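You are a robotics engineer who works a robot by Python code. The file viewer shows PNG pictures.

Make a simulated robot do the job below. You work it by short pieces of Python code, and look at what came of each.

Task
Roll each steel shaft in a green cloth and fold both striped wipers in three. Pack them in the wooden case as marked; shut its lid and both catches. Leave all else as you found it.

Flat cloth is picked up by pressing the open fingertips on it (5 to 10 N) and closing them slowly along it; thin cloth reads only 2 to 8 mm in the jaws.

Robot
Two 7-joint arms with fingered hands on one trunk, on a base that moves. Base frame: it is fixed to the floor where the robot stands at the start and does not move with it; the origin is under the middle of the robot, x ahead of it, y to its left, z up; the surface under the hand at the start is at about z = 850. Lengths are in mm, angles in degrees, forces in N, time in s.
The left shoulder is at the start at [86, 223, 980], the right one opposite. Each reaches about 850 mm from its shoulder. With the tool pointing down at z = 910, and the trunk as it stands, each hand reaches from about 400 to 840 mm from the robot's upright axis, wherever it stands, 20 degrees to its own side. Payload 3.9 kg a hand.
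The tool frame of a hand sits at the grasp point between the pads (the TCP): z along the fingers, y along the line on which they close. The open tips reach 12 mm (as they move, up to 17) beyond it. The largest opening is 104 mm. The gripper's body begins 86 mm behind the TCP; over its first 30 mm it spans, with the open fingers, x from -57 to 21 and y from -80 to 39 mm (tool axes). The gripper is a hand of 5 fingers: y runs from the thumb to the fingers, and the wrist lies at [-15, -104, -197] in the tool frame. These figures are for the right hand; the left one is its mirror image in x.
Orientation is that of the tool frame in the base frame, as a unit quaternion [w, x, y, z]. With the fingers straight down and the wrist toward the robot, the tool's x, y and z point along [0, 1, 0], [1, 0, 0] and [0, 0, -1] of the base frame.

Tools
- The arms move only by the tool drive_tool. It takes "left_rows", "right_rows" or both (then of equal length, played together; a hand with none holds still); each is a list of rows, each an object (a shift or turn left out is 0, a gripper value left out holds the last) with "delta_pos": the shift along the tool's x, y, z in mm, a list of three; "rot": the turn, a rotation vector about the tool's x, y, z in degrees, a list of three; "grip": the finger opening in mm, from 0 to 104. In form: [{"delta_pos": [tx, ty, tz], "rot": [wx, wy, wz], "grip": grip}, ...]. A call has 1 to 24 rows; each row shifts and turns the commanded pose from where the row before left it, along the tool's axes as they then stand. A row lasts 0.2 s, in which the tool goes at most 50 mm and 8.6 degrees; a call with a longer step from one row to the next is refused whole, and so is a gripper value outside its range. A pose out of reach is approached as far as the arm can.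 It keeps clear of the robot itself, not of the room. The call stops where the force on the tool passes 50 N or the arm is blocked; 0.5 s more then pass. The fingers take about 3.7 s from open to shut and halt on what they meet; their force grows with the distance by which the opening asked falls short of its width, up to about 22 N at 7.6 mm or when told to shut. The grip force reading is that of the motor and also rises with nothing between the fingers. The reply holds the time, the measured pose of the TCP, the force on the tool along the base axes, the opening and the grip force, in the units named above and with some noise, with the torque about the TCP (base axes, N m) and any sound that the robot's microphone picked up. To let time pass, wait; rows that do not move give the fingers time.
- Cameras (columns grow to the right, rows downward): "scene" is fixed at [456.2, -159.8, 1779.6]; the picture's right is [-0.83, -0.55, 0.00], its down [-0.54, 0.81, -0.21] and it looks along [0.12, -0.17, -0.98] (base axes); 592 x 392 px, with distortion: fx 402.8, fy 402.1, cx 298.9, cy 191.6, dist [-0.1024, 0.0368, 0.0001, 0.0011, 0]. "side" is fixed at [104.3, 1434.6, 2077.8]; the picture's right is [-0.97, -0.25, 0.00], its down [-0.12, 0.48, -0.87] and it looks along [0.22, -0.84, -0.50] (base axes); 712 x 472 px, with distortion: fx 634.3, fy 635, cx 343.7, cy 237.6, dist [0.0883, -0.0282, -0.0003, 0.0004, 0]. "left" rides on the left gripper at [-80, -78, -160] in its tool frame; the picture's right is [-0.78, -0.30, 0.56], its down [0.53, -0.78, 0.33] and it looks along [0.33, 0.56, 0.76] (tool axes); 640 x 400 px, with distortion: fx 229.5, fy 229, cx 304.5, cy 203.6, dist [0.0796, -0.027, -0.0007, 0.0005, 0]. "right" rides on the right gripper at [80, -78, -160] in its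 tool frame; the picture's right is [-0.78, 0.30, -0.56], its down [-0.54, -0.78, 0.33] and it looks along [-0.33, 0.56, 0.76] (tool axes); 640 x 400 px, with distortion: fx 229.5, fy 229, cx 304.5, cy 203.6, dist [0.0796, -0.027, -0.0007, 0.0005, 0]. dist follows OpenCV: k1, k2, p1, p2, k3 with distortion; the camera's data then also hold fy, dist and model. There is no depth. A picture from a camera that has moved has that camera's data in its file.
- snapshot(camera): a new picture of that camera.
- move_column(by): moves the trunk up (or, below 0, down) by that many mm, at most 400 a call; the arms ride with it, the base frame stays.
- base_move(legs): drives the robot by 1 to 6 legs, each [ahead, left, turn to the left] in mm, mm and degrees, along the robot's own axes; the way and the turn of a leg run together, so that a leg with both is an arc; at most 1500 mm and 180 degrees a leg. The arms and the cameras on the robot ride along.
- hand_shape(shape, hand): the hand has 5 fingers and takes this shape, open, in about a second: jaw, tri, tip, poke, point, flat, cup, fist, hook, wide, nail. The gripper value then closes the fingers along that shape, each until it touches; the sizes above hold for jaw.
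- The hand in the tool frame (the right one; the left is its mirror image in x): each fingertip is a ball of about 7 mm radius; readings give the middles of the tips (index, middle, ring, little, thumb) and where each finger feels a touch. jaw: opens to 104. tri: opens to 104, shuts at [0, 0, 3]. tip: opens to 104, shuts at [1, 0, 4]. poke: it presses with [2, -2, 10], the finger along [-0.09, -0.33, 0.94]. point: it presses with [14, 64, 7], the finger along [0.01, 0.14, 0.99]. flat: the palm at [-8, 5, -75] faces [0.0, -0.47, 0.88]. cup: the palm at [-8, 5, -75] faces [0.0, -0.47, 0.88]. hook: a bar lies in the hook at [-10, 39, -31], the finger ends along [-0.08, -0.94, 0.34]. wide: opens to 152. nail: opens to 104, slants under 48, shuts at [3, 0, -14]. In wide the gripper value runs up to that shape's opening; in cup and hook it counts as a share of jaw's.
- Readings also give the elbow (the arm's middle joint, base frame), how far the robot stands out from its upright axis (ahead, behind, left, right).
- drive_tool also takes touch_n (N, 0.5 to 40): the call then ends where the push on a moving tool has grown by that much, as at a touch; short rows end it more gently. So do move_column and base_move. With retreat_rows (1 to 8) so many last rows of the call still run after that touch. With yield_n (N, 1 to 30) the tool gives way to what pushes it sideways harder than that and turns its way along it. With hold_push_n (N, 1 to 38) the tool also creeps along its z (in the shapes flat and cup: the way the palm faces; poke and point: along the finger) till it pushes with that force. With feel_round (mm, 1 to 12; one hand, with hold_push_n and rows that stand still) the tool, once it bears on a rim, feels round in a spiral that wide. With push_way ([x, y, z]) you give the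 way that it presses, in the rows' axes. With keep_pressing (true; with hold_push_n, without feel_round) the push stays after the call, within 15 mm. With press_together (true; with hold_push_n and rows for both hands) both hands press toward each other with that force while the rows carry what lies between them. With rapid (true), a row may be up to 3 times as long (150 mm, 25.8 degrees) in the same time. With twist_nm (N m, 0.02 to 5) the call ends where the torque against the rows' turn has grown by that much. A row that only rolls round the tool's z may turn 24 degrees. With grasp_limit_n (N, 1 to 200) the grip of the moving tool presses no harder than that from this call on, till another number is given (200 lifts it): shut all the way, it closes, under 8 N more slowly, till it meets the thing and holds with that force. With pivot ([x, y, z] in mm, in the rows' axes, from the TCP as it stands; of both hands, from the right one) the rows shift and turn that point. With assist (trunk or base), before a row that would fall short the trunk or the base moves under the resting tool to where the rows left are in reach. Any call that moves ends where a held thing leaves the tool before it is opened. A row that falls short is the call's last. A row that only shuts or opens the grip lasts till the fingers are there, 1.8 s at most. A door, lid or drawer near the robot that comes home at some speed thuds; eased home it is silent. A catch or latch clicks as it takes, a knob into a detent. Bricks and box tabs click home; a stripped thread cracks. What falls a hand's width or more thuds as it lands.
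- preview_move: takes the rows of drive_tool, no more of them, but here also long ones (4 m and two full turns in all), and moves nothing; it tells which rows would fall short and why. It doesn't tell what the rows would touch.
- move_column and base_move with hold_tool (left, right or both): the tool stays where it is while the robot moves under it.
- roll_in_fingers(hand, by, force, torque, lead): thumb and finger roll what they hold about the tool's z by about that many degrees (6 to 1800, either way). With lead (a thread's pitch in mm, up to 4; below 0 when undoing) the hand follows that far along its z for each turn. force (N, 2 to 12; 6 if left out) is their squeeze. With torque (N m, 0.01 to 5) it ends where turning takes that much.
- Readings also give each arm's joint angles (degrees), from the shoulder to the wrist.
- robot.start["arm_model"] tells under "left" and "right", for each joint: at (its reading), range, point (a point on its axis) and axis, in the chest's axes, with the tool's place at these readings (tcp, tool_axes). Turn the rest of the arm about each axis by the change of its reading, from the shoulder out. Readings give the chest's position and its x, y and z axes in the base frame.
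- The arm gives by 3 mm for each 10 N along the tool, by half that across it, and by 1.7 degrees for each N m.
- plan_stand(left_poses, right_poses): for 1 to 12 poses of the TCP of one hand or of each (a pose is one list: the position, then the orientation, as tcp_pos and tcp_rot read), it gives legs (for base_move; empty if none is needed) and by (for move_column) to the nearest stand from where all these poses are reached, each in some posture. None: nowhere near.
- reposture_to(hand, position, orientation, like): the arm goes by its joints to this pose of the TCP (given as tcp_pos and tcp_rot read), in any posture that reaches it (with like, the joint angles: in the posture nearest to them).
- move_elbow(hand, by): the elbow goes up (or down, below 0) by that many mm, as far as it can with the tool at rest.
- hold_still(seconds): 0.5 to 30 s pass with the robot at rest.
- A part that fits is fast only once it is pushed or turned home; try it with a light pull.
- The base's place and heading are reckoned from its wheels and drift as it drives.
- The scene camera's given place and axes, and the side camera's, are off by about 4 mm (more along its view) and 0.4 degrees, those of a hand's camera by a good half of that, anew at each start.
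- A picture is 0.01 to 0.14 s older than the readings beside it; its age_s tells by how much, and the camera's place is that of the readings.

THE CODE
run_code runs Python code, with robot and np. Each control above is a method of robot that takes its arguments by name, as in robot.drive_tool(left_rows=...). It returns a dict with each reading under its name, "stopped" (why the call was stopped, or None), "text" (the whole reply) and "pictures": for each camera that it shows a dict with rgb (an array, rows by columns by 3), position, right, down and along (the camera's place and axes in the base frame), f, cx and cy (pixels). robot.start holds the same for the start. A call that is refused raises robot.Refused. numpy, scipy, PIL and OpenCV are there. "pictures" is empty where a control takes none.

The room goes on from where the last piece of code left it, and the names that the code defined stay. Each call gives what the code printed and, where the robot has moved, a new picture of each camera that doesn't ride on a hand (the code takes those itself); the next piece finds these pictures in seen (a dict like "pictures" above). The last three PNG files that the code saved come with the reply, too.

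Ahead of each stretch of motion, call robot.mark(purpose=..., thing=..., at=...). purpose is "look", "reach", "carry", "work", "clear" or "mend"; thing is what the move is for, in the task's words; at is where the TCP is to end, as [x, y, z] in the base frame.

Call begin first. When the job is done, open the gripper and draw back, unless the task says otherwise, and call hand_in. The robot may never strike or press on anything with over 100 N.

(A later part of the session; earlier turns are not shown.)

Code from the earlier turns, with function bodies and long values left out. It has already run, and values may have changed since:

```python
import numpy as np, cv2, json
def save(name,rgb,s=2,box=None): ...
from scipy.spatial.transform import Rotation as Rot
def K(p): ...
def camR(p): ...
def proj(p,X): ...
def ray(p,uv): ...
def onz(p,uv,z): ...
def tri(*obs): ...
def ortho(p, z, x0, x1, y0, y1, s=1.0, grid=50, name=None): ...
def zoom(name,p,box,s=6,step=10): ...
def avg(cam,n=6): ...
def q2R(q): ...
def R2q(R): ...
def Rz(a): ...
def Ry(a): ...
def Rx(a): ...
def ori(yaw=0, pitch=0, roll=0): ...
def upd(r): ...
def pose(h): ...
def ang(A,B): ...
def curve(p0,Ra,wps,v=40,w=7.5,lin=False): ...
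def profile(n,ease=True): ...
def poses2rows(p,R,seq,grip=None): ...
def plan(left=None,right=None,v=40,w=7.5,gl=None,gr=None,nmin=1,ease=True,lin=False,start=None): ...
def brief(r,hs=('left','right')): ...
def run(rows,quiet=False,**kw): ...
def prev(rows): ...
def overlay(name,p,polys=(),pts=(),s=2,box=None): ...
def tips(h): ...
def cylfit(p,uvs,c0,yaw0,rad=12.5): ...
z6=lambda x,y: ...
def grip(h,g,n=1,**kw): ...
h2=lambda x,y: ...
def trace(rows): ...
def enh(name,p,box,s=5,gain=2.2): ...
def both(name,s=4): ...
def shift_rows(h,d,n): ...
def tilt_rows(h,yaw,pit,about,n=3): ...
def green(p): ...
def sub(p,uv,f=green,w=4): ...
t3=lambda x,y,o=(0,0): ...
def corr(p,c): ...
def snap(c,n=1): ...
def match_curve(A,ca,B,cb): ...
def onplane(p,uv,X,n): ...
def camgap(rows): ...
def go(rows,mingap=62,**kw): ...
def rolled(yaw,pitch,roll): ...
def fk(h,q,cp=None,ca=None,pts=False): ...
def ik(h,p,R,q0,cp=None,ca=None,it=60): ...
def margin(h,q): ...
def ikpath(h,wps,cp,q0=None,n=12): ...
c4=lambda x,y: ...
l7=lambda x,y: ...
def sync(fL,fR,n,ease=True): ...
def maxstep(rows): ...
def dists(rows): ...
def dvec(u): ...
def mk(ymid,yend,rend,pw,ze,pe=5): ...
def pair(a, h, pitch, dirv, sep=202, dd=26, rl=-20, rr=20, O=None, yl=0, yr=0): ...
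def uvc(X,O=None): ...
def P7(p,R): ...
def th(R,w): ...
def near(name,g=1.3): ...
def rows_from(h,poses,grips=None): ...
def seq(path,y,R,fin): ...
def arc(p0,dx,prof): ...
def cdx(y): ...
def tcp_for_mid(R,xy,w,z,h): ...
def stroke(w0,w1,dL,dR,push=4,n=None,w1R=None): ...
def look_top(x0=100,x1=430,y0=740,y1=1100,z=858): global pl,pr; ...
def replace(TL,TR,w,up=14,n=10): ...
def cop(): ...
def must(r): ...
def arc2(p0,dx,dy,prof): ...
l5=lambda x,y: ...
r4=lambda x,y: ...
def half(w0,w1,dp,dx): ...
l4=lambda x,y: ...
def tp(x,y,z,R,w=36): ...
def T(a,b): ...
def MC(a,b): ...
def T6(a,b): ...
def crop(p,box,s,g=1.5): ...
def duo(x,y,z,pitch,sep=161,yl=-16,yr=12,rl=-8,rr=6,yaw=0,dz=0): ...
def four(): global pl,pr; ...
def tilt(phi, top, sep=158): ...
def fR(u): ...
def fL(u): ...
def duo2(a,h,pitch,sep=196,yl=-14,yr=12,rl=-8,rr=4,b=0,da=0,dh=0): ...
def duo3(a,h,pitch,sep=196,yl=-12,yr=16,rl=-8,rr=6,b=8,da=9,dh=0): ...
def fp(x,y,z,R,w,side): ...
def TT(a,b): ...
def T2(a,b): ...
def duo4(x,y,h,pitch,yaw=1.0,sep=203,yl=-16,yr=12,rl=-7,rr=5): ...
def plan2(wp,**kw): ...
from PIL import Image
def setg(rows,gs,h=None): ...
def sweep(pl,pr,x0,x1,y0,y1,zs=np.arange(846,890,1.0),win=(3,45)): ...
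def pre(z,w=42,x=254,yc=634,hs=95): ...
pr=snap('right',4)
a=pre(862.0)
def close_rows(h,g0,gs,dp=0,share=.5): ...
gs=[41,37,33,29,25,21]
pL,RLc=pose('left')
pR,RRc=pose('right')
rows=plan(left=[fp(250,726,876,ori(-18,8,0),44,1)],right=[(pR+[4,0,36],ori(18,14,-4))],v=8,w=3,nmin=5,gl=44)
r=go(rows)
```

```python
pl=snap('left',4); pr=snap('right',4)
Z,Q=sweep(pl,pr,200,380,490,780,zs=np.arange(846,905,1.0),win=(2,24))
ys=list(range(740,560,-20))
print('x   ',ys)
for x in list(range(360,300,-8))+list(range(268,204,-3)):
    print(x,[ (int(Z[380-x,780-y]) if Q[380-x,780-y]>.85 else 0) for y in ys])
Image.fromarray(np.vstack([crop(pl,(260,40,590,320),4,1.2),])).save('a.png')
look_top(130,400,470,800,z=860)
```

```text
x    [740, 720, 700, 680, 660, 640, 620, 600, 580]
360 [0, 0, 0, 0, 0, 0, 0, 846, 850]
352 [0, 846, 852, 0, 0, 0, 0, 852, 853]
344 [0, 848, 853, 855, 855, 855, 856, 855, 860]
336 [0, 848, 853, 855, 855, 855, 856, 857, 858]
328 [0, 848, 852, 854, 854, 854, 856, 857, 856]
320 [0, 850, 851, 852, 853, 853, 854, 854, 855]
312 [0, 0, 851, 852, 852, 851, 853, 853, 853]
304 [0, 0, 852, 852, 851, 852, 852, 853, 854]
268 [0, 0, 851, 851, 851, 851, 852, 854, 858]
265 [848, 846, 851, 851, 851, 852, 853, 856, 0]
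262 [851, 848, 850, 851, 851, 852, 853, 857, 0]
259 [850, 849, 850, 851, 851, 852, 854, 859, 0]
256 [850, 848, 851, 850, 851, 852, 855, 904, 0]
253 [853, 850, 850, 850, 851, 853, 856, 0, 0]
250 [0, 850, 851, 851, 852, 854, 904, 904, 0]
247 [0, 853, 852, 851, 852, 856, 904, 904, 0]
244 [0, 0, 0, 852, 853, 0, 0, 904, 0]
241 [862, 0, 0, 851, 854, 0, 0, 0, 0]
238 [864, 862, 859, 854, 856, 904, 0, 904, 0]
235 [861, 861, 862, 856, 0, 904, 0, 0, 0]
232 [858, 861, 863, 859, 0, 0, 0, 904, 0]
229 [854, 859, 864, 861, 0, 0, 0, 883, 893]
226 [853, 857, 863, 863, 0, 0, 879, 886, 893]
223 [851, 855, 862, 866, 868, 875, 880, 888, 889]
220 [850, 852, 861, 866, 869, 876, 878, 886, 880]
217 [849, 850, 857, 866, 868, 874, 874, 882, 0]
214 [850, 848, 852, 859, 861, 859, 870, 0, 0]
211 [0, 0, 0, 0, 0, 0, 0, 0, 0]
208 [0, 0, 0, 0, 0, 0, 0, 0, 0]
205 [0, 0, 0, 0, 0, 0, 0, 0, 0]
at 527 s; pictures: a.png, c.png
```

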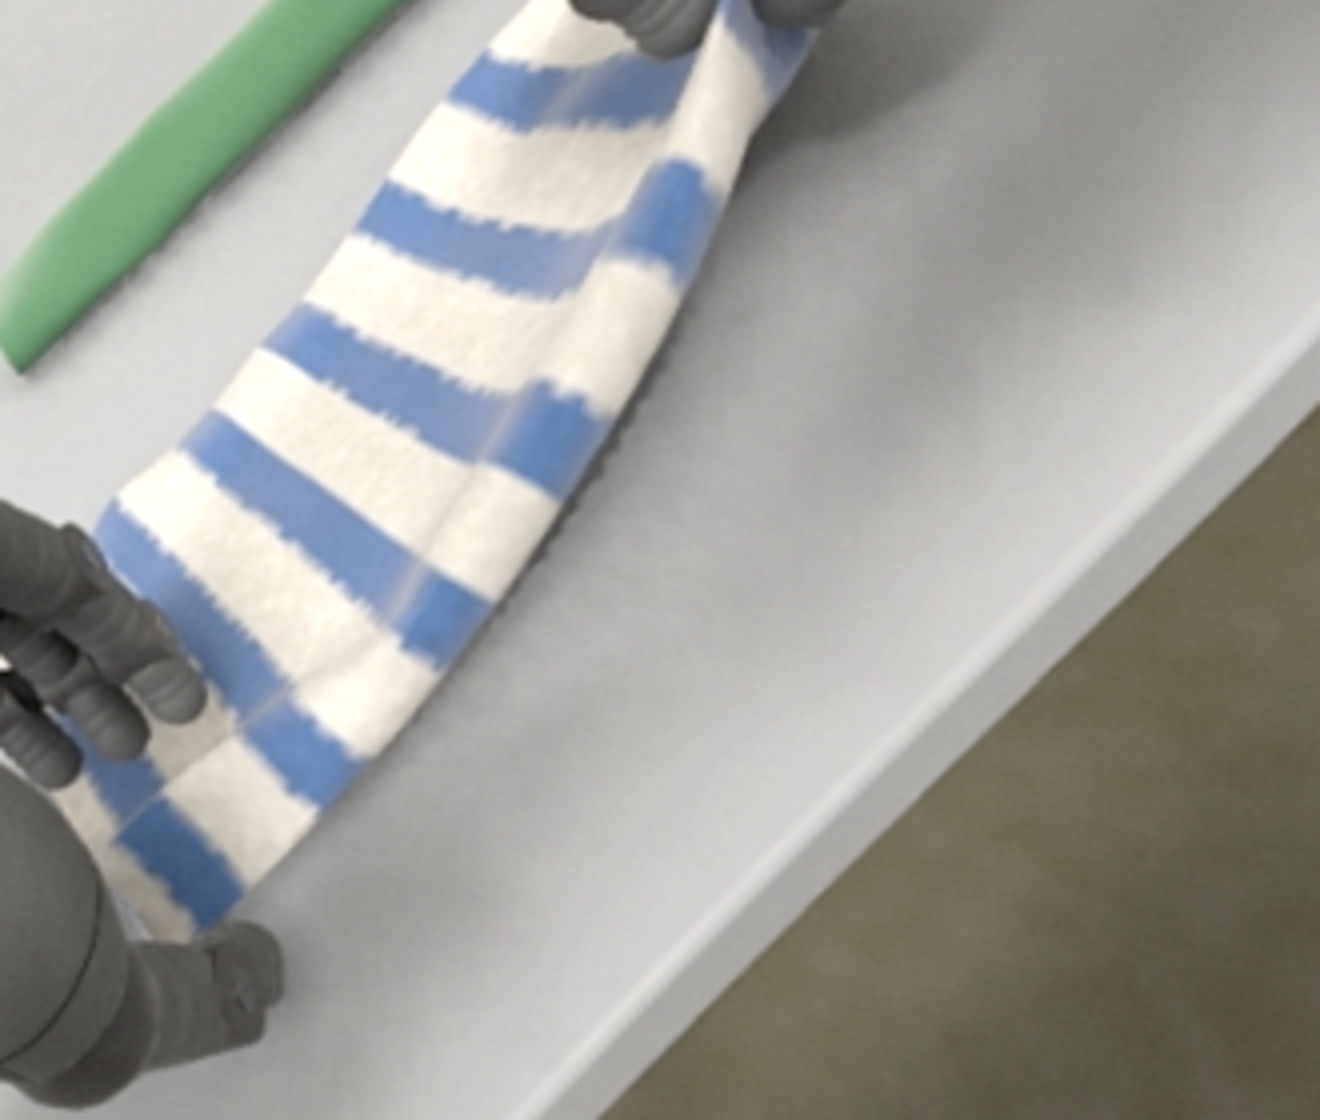

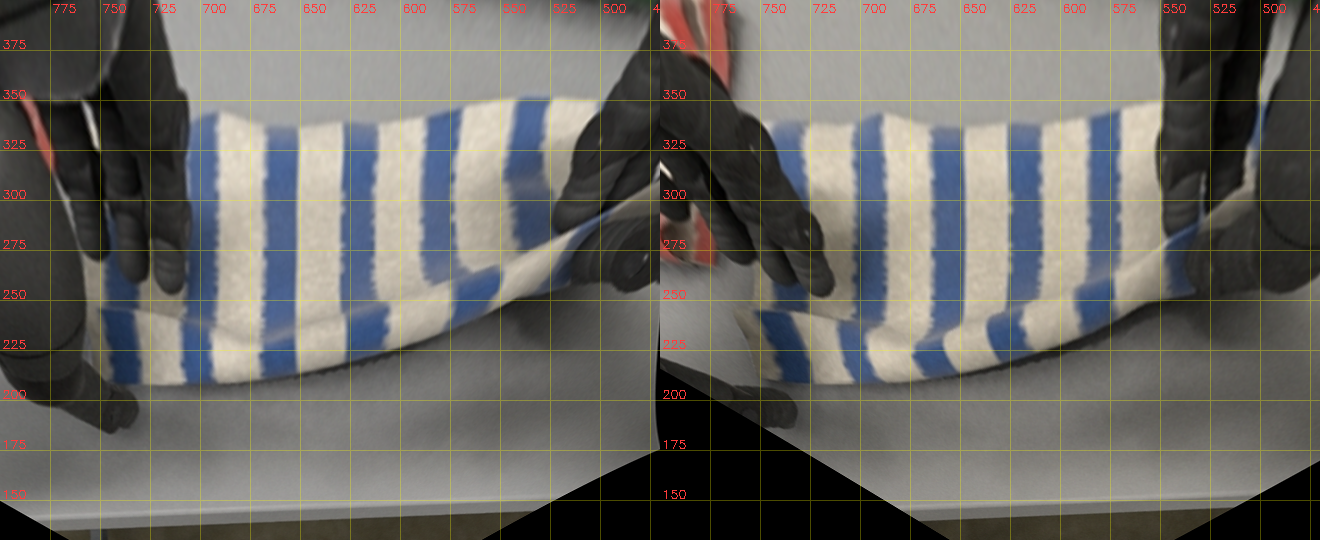

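```python
robot.mark(purpose='reach',thing='blue striped wiper',at=[222,712,876])
pR,RRc=pose('right')
RL=ori(-18,20,0)
rows=plan(left=[tp(195,718,861,RL,40)],right=[(pR+[2,3,42],ori(18,22,-8))],v=10,w=3.5,nmin=4,gl=40)
print(camgap(rows))
r=must(go(rows))
pl=snap('left',3); pr=snap('right',3)
Image.fromarray(np.vstack([crop(pl,(240,40,570,320),4,1.2),])).save('a.png')
Image.fromarray(np.vstack([crop(pr,(20,80,350,360),4,1.2),])).save('b.png')
Z,Q=sweep(pl,pr,190,380,490,780,zs=np.arange(846,925,1.0),win=(2,24))
ys=list(range(740,620,-15))
print('x   ',ys)
for x in list(range(250,198,-3)):
    print(x,[ (int(Z[380-x,780-y]) if Q[380-x,780-y]>.85 else 0) for y in ys])
```

```text
[84, 83, 82, 83, 85, 87, 88]
t 528.9 stopped: None base [-323.4, 608.6, 0.2] trunk [-149.0, 242.0]
  left [219.4, 709.9, 872.5] ypr [-17.9  19.8  -0.3] F [0.3, -0.1, -0.4] T [-0.01, 0.01, 0.02] w 41.4 gf 0.0 j [ 105.   48.  -93.  126. -142.   64. -106.] el [-20.0, 1066.0, 1032.0]
  right [239.8, 548.4, 941.6] ypr [17.8 21.5 -8.2] F [0.5, 0.6, -0.2] T [-0.05, 0.03, -0.05] w 9.9 gf 10.4 j [ 94.  34. -68. 120.  37. -88.  58.] el [31.0, 224.0, 990.0]
   | left joints allow a turn about the tool's z of: [40.0, -310.0]
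   | right joints allow a turn about the tool's z of: [110.0, -220.0]
x    [740, 725, 710, 695, 680, 665, 650, 635]
250 [850, 0, 858, 0, 0, 0, 0, 0]
247 [853, 851, 0, 0, 0, 0, 0, 0]
244 [854, 854, 0, 0, 0, 0, 0, 0]
241 [858, 857, 855, 0, 0, 0, 0, 0]
238 [860, 858, 859, 0, 0, 0, 0, 0]
235 [854, 857, 860, 0, 0, 0, 0, 0]
232 [846, 855, 859, 865, 0, 0, 0, 0]
229 [853, 851, 855, 867, 0, 873, 0, 0]
226 [849, 849, 877, 868, 873, 876, 0, 912]
223 [851, 880, 880, 869, 876, 878, 889, 913]
220 [853, 883, 883, 870, 871, 881, 890, 902]
217 [854, 853, 851, 866, 872, 883, 890, 901]
214 [855, 854, 851, 865, 867, 883, 887, 896]
211 [0, 0, 0, 862, 867, 877, 877, 917]
208 [0, 0, 0, 0, 868, 880, 922, 0]
205 [0, 0, 0, 0, 866, 900, 922, 0]
202 [0, 0, 0, 0, 0, 0, 922, 0]
199 [0, 0, 0, 0, 0, 0, 922, 0]
at 529 s; pictures: scene, side, a.png, b.png
```

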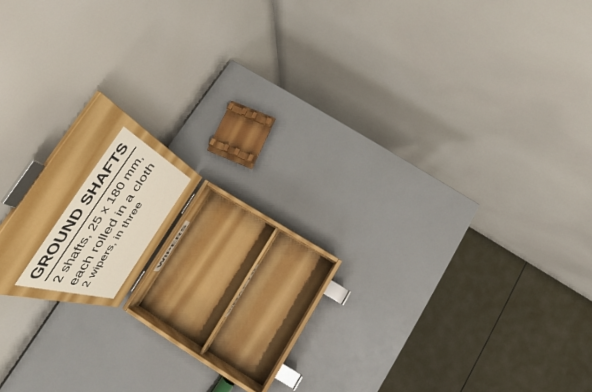

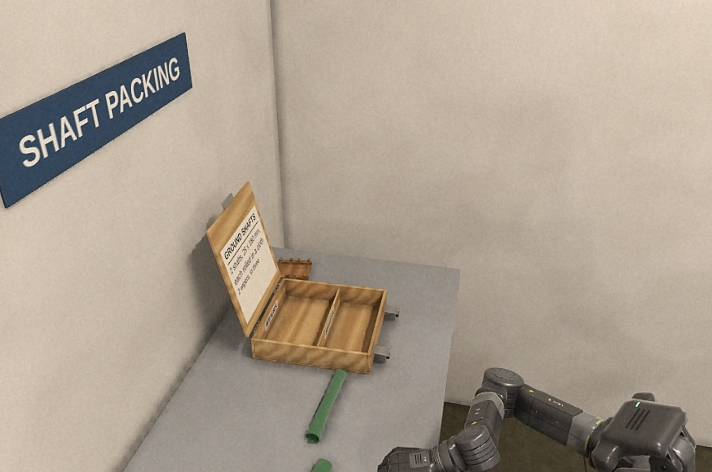

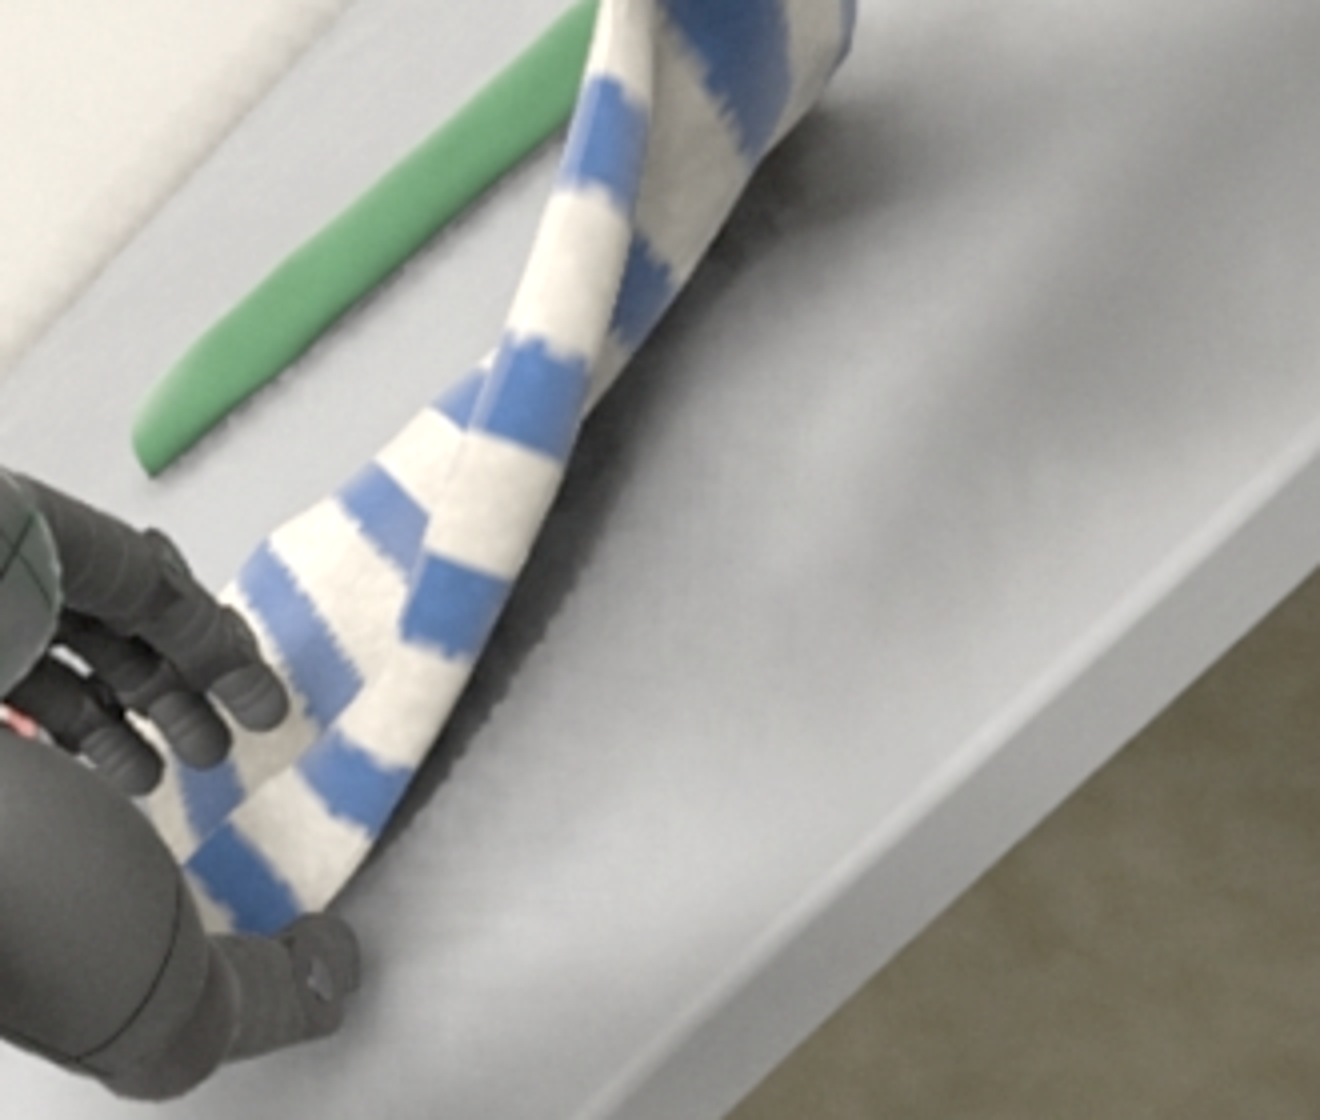

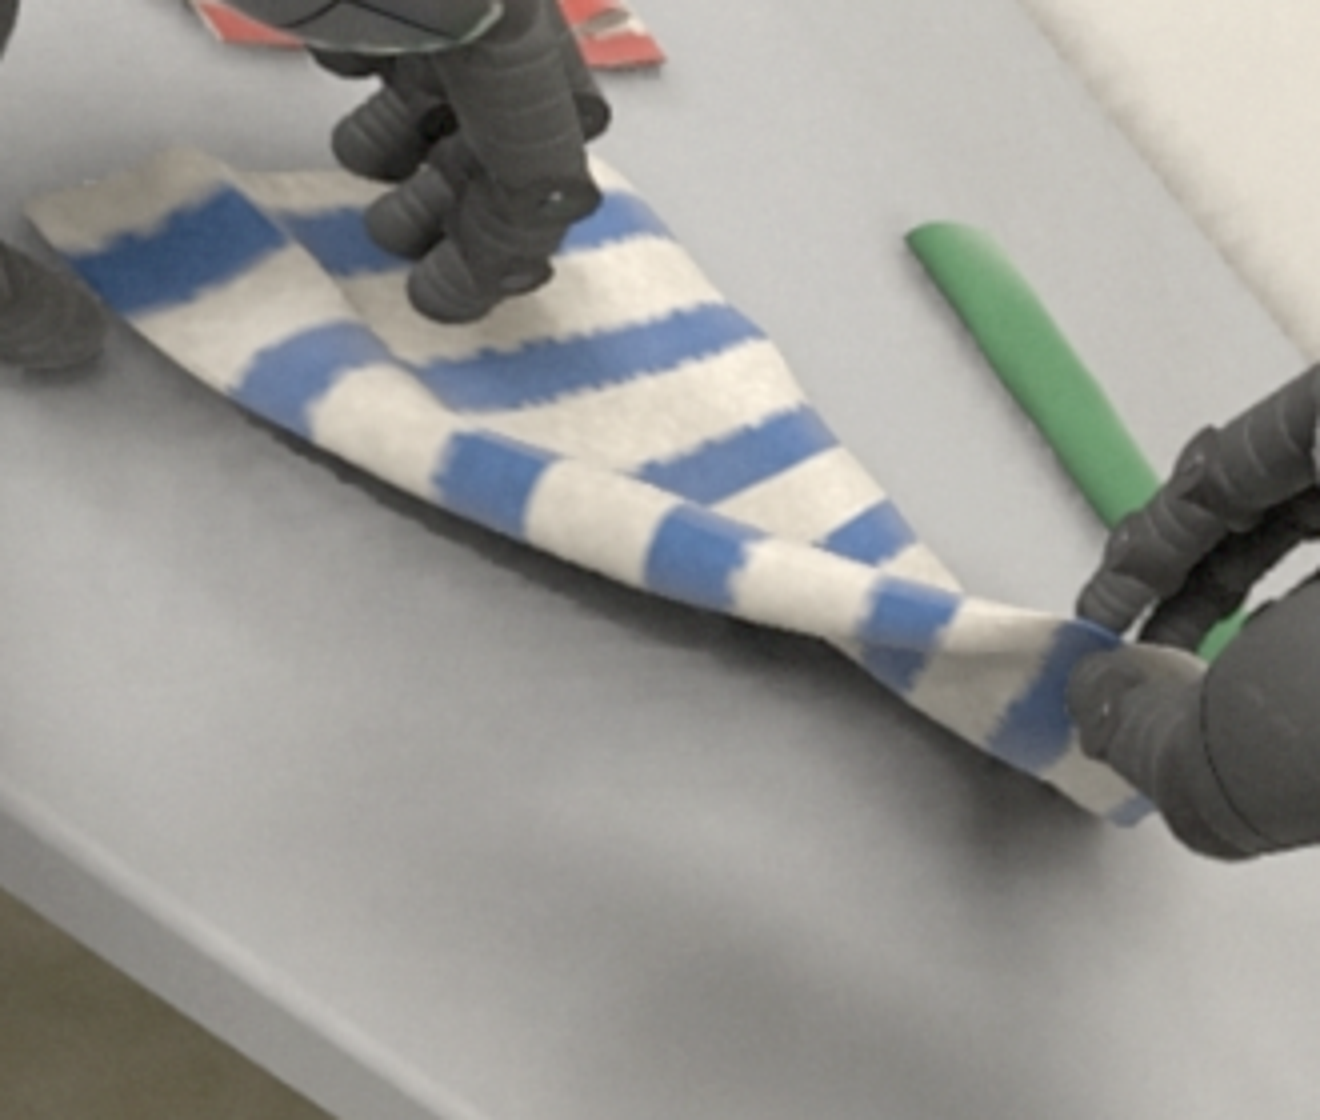

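```python
robot.mark(purpose='reach',thing='blue striped wiper',at=[258,700,876])
RL=ori(-18,25,0)
rows=plan(left=[tp(197,684,860.5,RL,41),tp(222,680,860.5,RL,41)],v=10,w=3.5,nmin=4)
print(camgap(rows))
r=must(go(rows))
pl=snap('left',3); pr=snap('right',3)
Image.fromarray(np.vstack([crop(pl,(240,110,470,320),5,1.2),])).save('a.png')
Image.fromarray(np.vstack([crop(pr,(20,80,350,360),4,1.2),])).save('b.png')
```

```text
[84, 80, 77, 75, 74, 71, 71, 71]
t 531.1 stopped: None base [-323.4, 608.6, 0.2] trunk [-149.0, 242.0]
  left [245.5, 671.7, 874.6] ypr [-18.3  24.8   0.4] F [-0.2, 0.3, 1.2] T [-0.03, 0.04, 0.0] w 39.1 gf 0.0 j [ 102.   40.  -92.  121. -151.   65. -102.] el [8.0, 1034.0, 1022.0]
   | left_touch: [-, -, -, -, [-3.9, -30.6, 11.7]]
   | left joints allow a turn about the tool's z of: [50.0, -310.0]
at 531 s; pictures: scene, side, a.png, b.png
```

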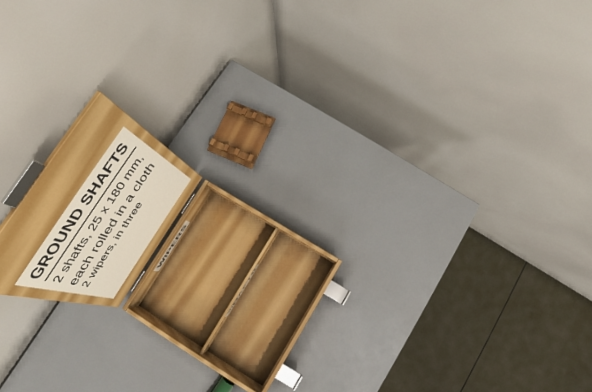

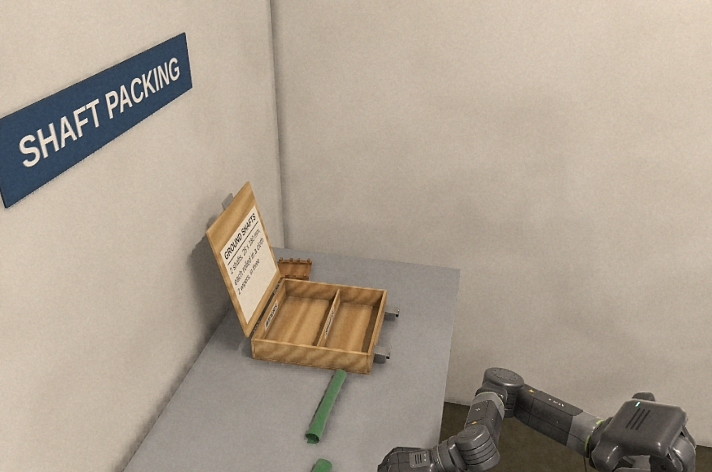

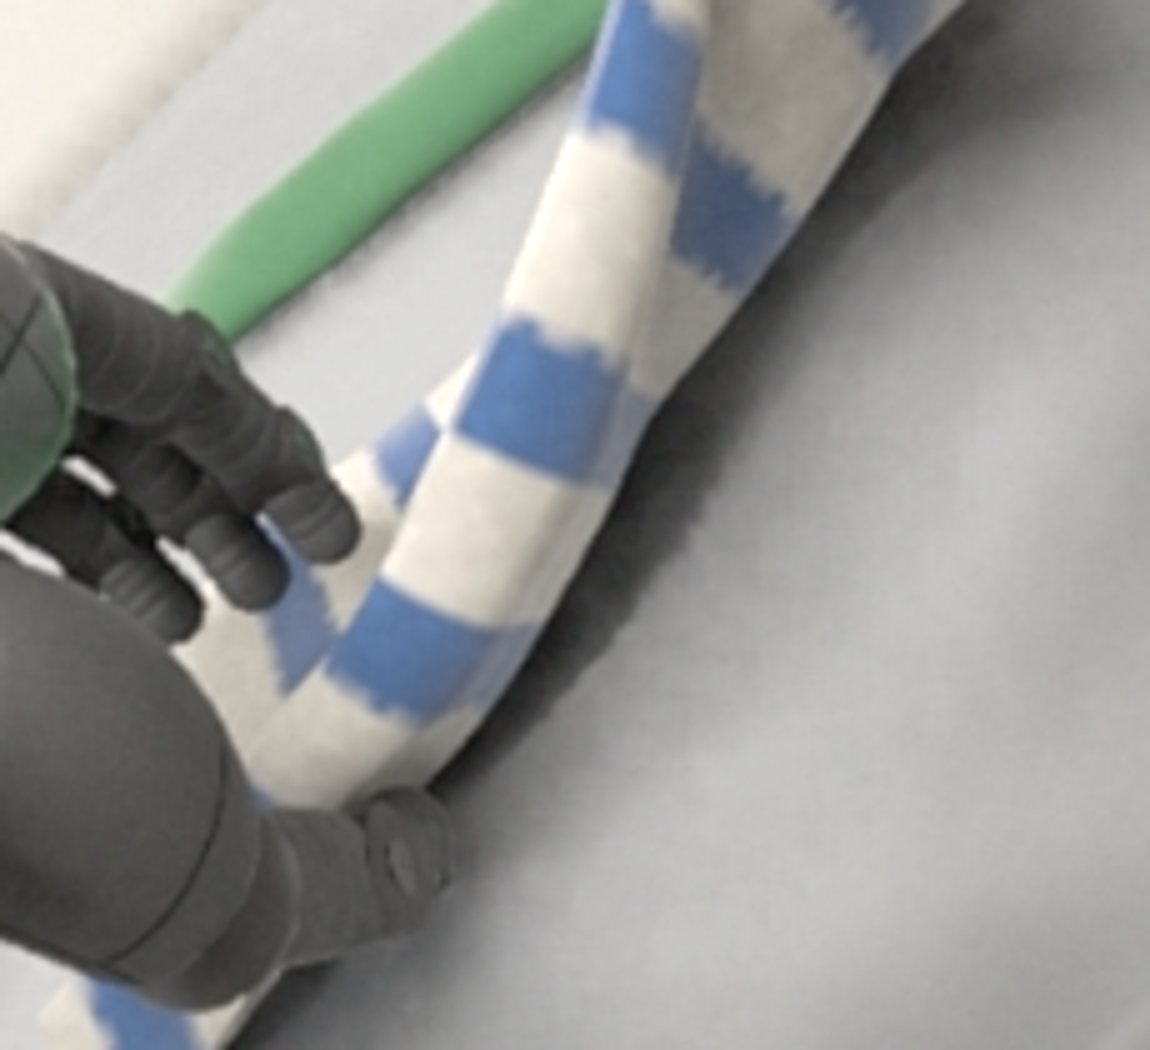

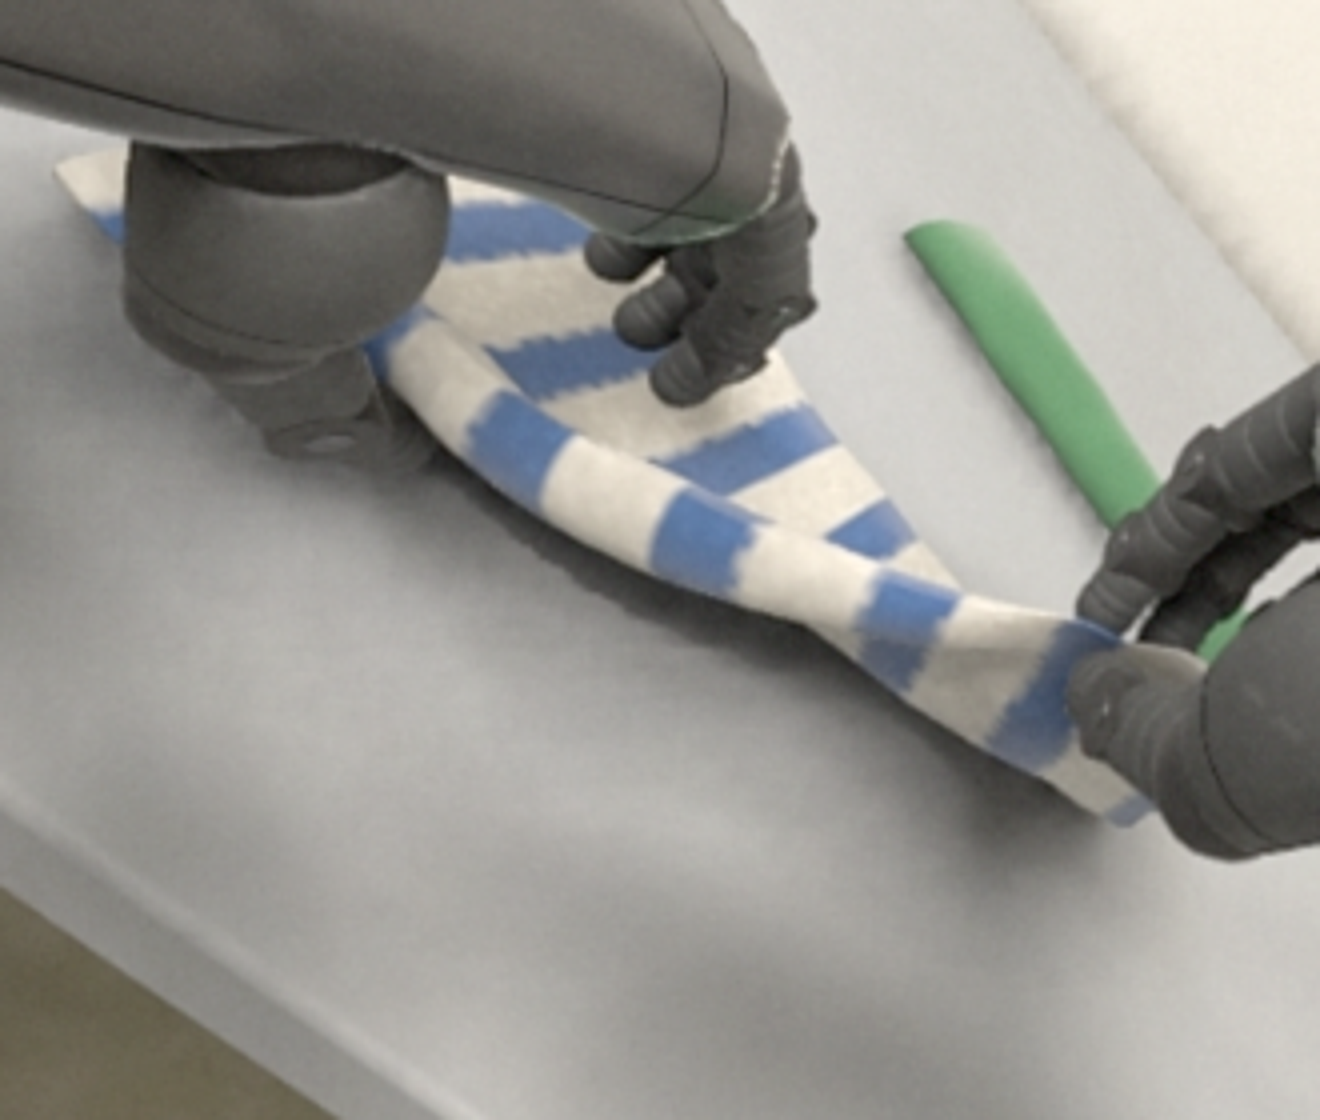

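```python
rows=plan(left=[tp(229,698,861.5,RL,41),tp(236,716,864,RL,41)],v=8,w=3.5,nmin=4)
r=must(go(rows))
pl=snap('left',3); pr=snap('right',3)
Image.fromarray(np.vstack([crop(pl,(240,110,470,320),5,1.2),])).save('a.png')
Image.fromarray(np.vstack([crop(pr,(20,80,350,360),4,1.2),])).save('b.png')
```

```text
t 532.9 stopped: None base [-323.4, 608.6, 0.2] trunk [-149.0, 242.0]
  left [260.5, 708.8, 877.2] ypr [-18.1  25.1   0. ] F [0.3, -0.2, -0.2] T [0.01, 0.01, 0.03] w 41.6 gf 0.0 j [ 103.   47.  -93.  120. -149.   58. -106.] el [-15.0, 1061.0, 1026.0]
   | left joints allow a turn about the tool's z of: [40.0, -320.0]
at 533 s; pictures: scene, side, a.png, b.png
```

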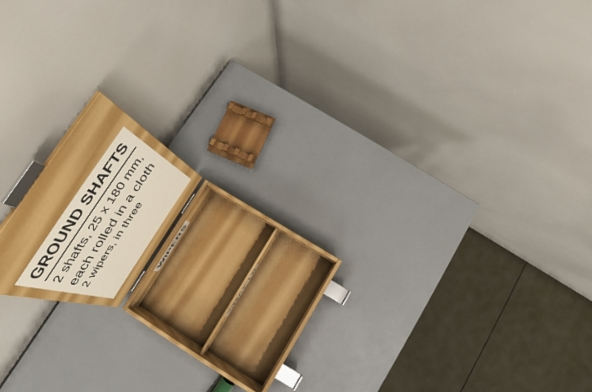

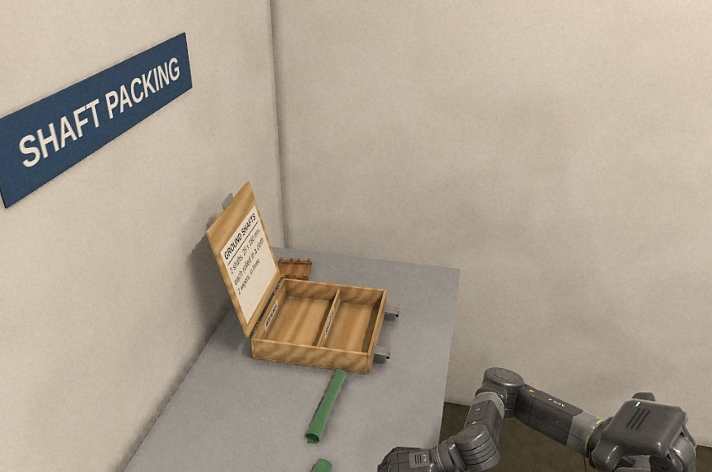

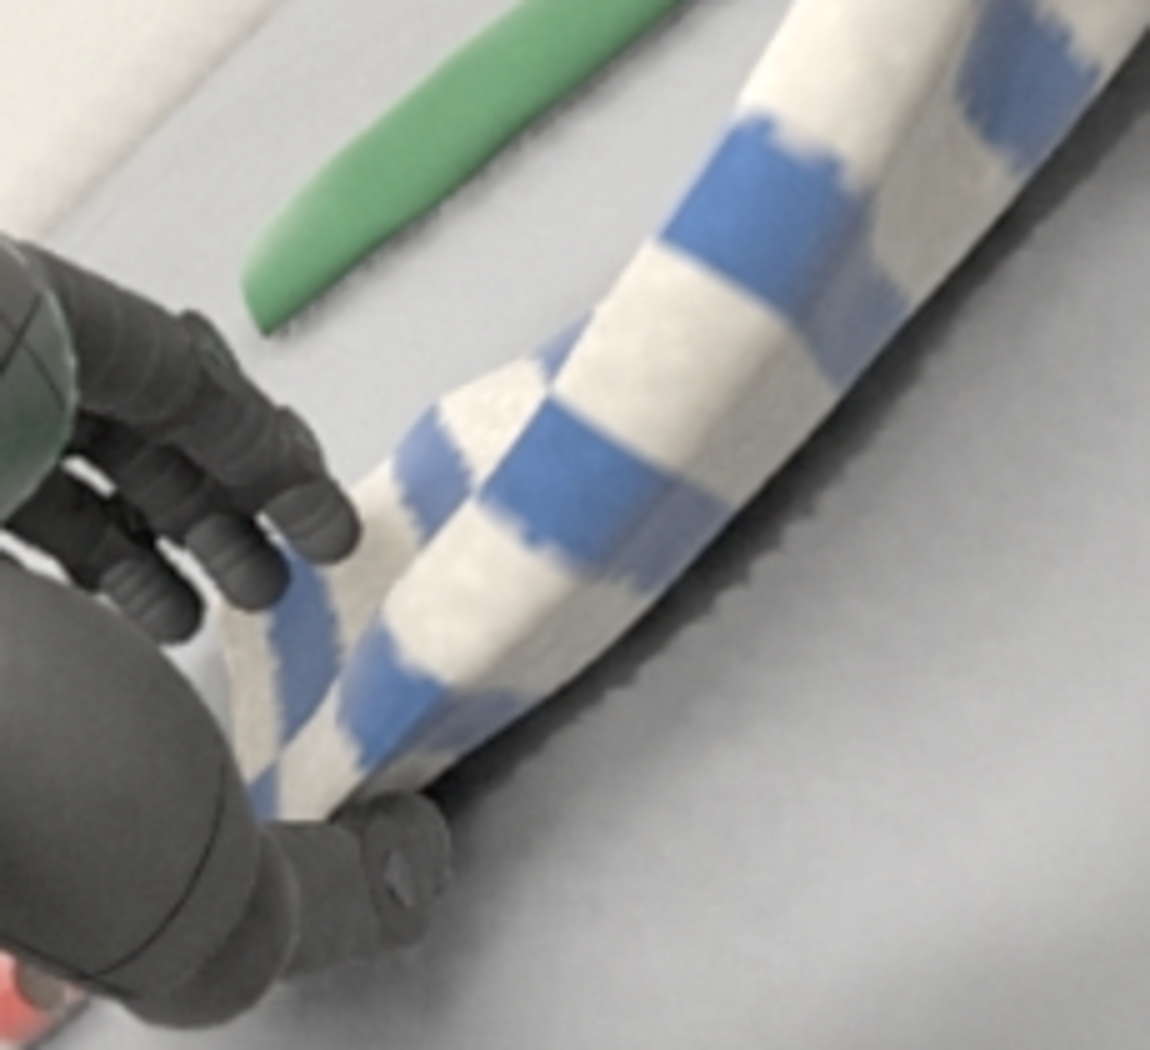

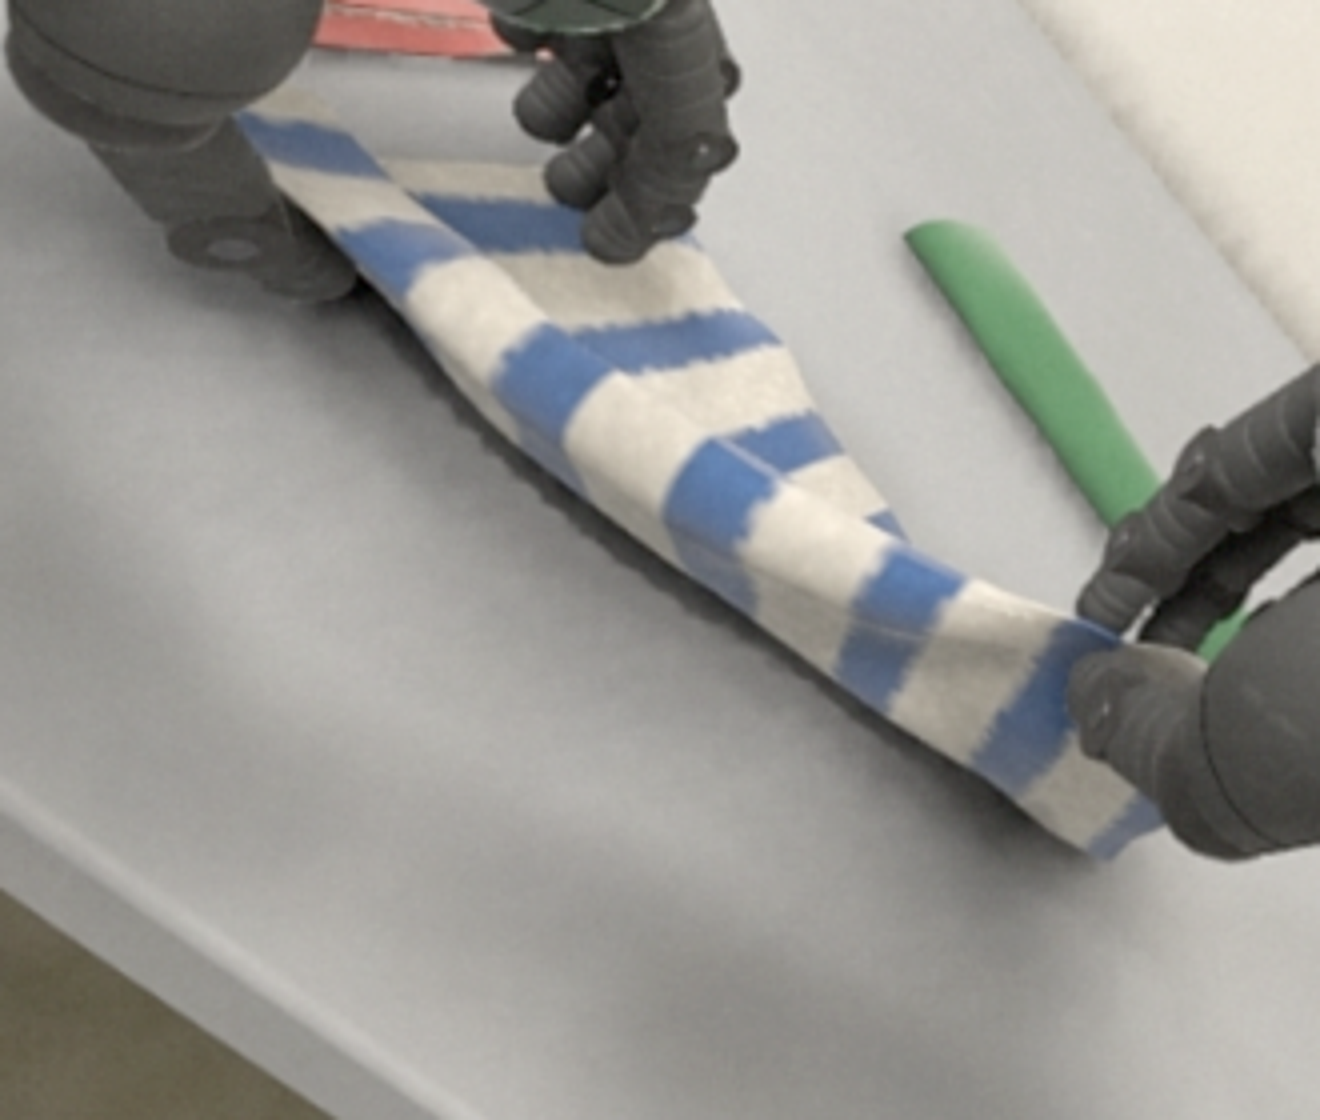

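```python
robot.mark(purpose='reach',thing='blue striped wiper',at=[254,712,866])
ws=[36,31,26,21,16,11,6,0,0]
poses=[]
for i,w in enumerate(ws):
    u=min(1,(i+1)/7); R=ori(-18,25-14*u,0)
    poses.append(tp(236+11*u,716-2*u,864-2*u,R,w))
rows={'left_rows':rows_from('left',poses,ws)}
print(camgap(rows))
r=must(go(rows,grasp_limit_n=10))
print(tips('left').round())
four()
Image.fromarray(np.vstack([crop(pr,(20,80,350,360),4,1.2),])).save('b.png')
```

```text
[90, 89, 87, 86, 86, 85, 85, 84, 84]
t 535.2 stopped: None base [-323.4, 608.6, 0.2] trunk [-149.0, 242.0]
  left [253.6, 711.5, 866.4] ypr [-17.5  11.2  -0.2] F [0.7, -0.4, 2.0] T [-0.01, 0.07, 0.0] w 0.0 gf 5.4 j [ 108.   43.  -94.  113. -128.   61. -116.] el [-2.0, 1045.0, 1048.0]
   | left_touch: [-, -, -, -, [-3.6, -15.9, 13.7]]
   | left joints allow a turn about the tool's z of: [30.0, -320.0]
[[258. 704. 862.]
 [261. 721. 861.]
 [263. 738. 866.]
 [265. 752. 878.]
 [243. 715. 860.]]
at 536 s; pictures: scene, side, a.png, b.png
```

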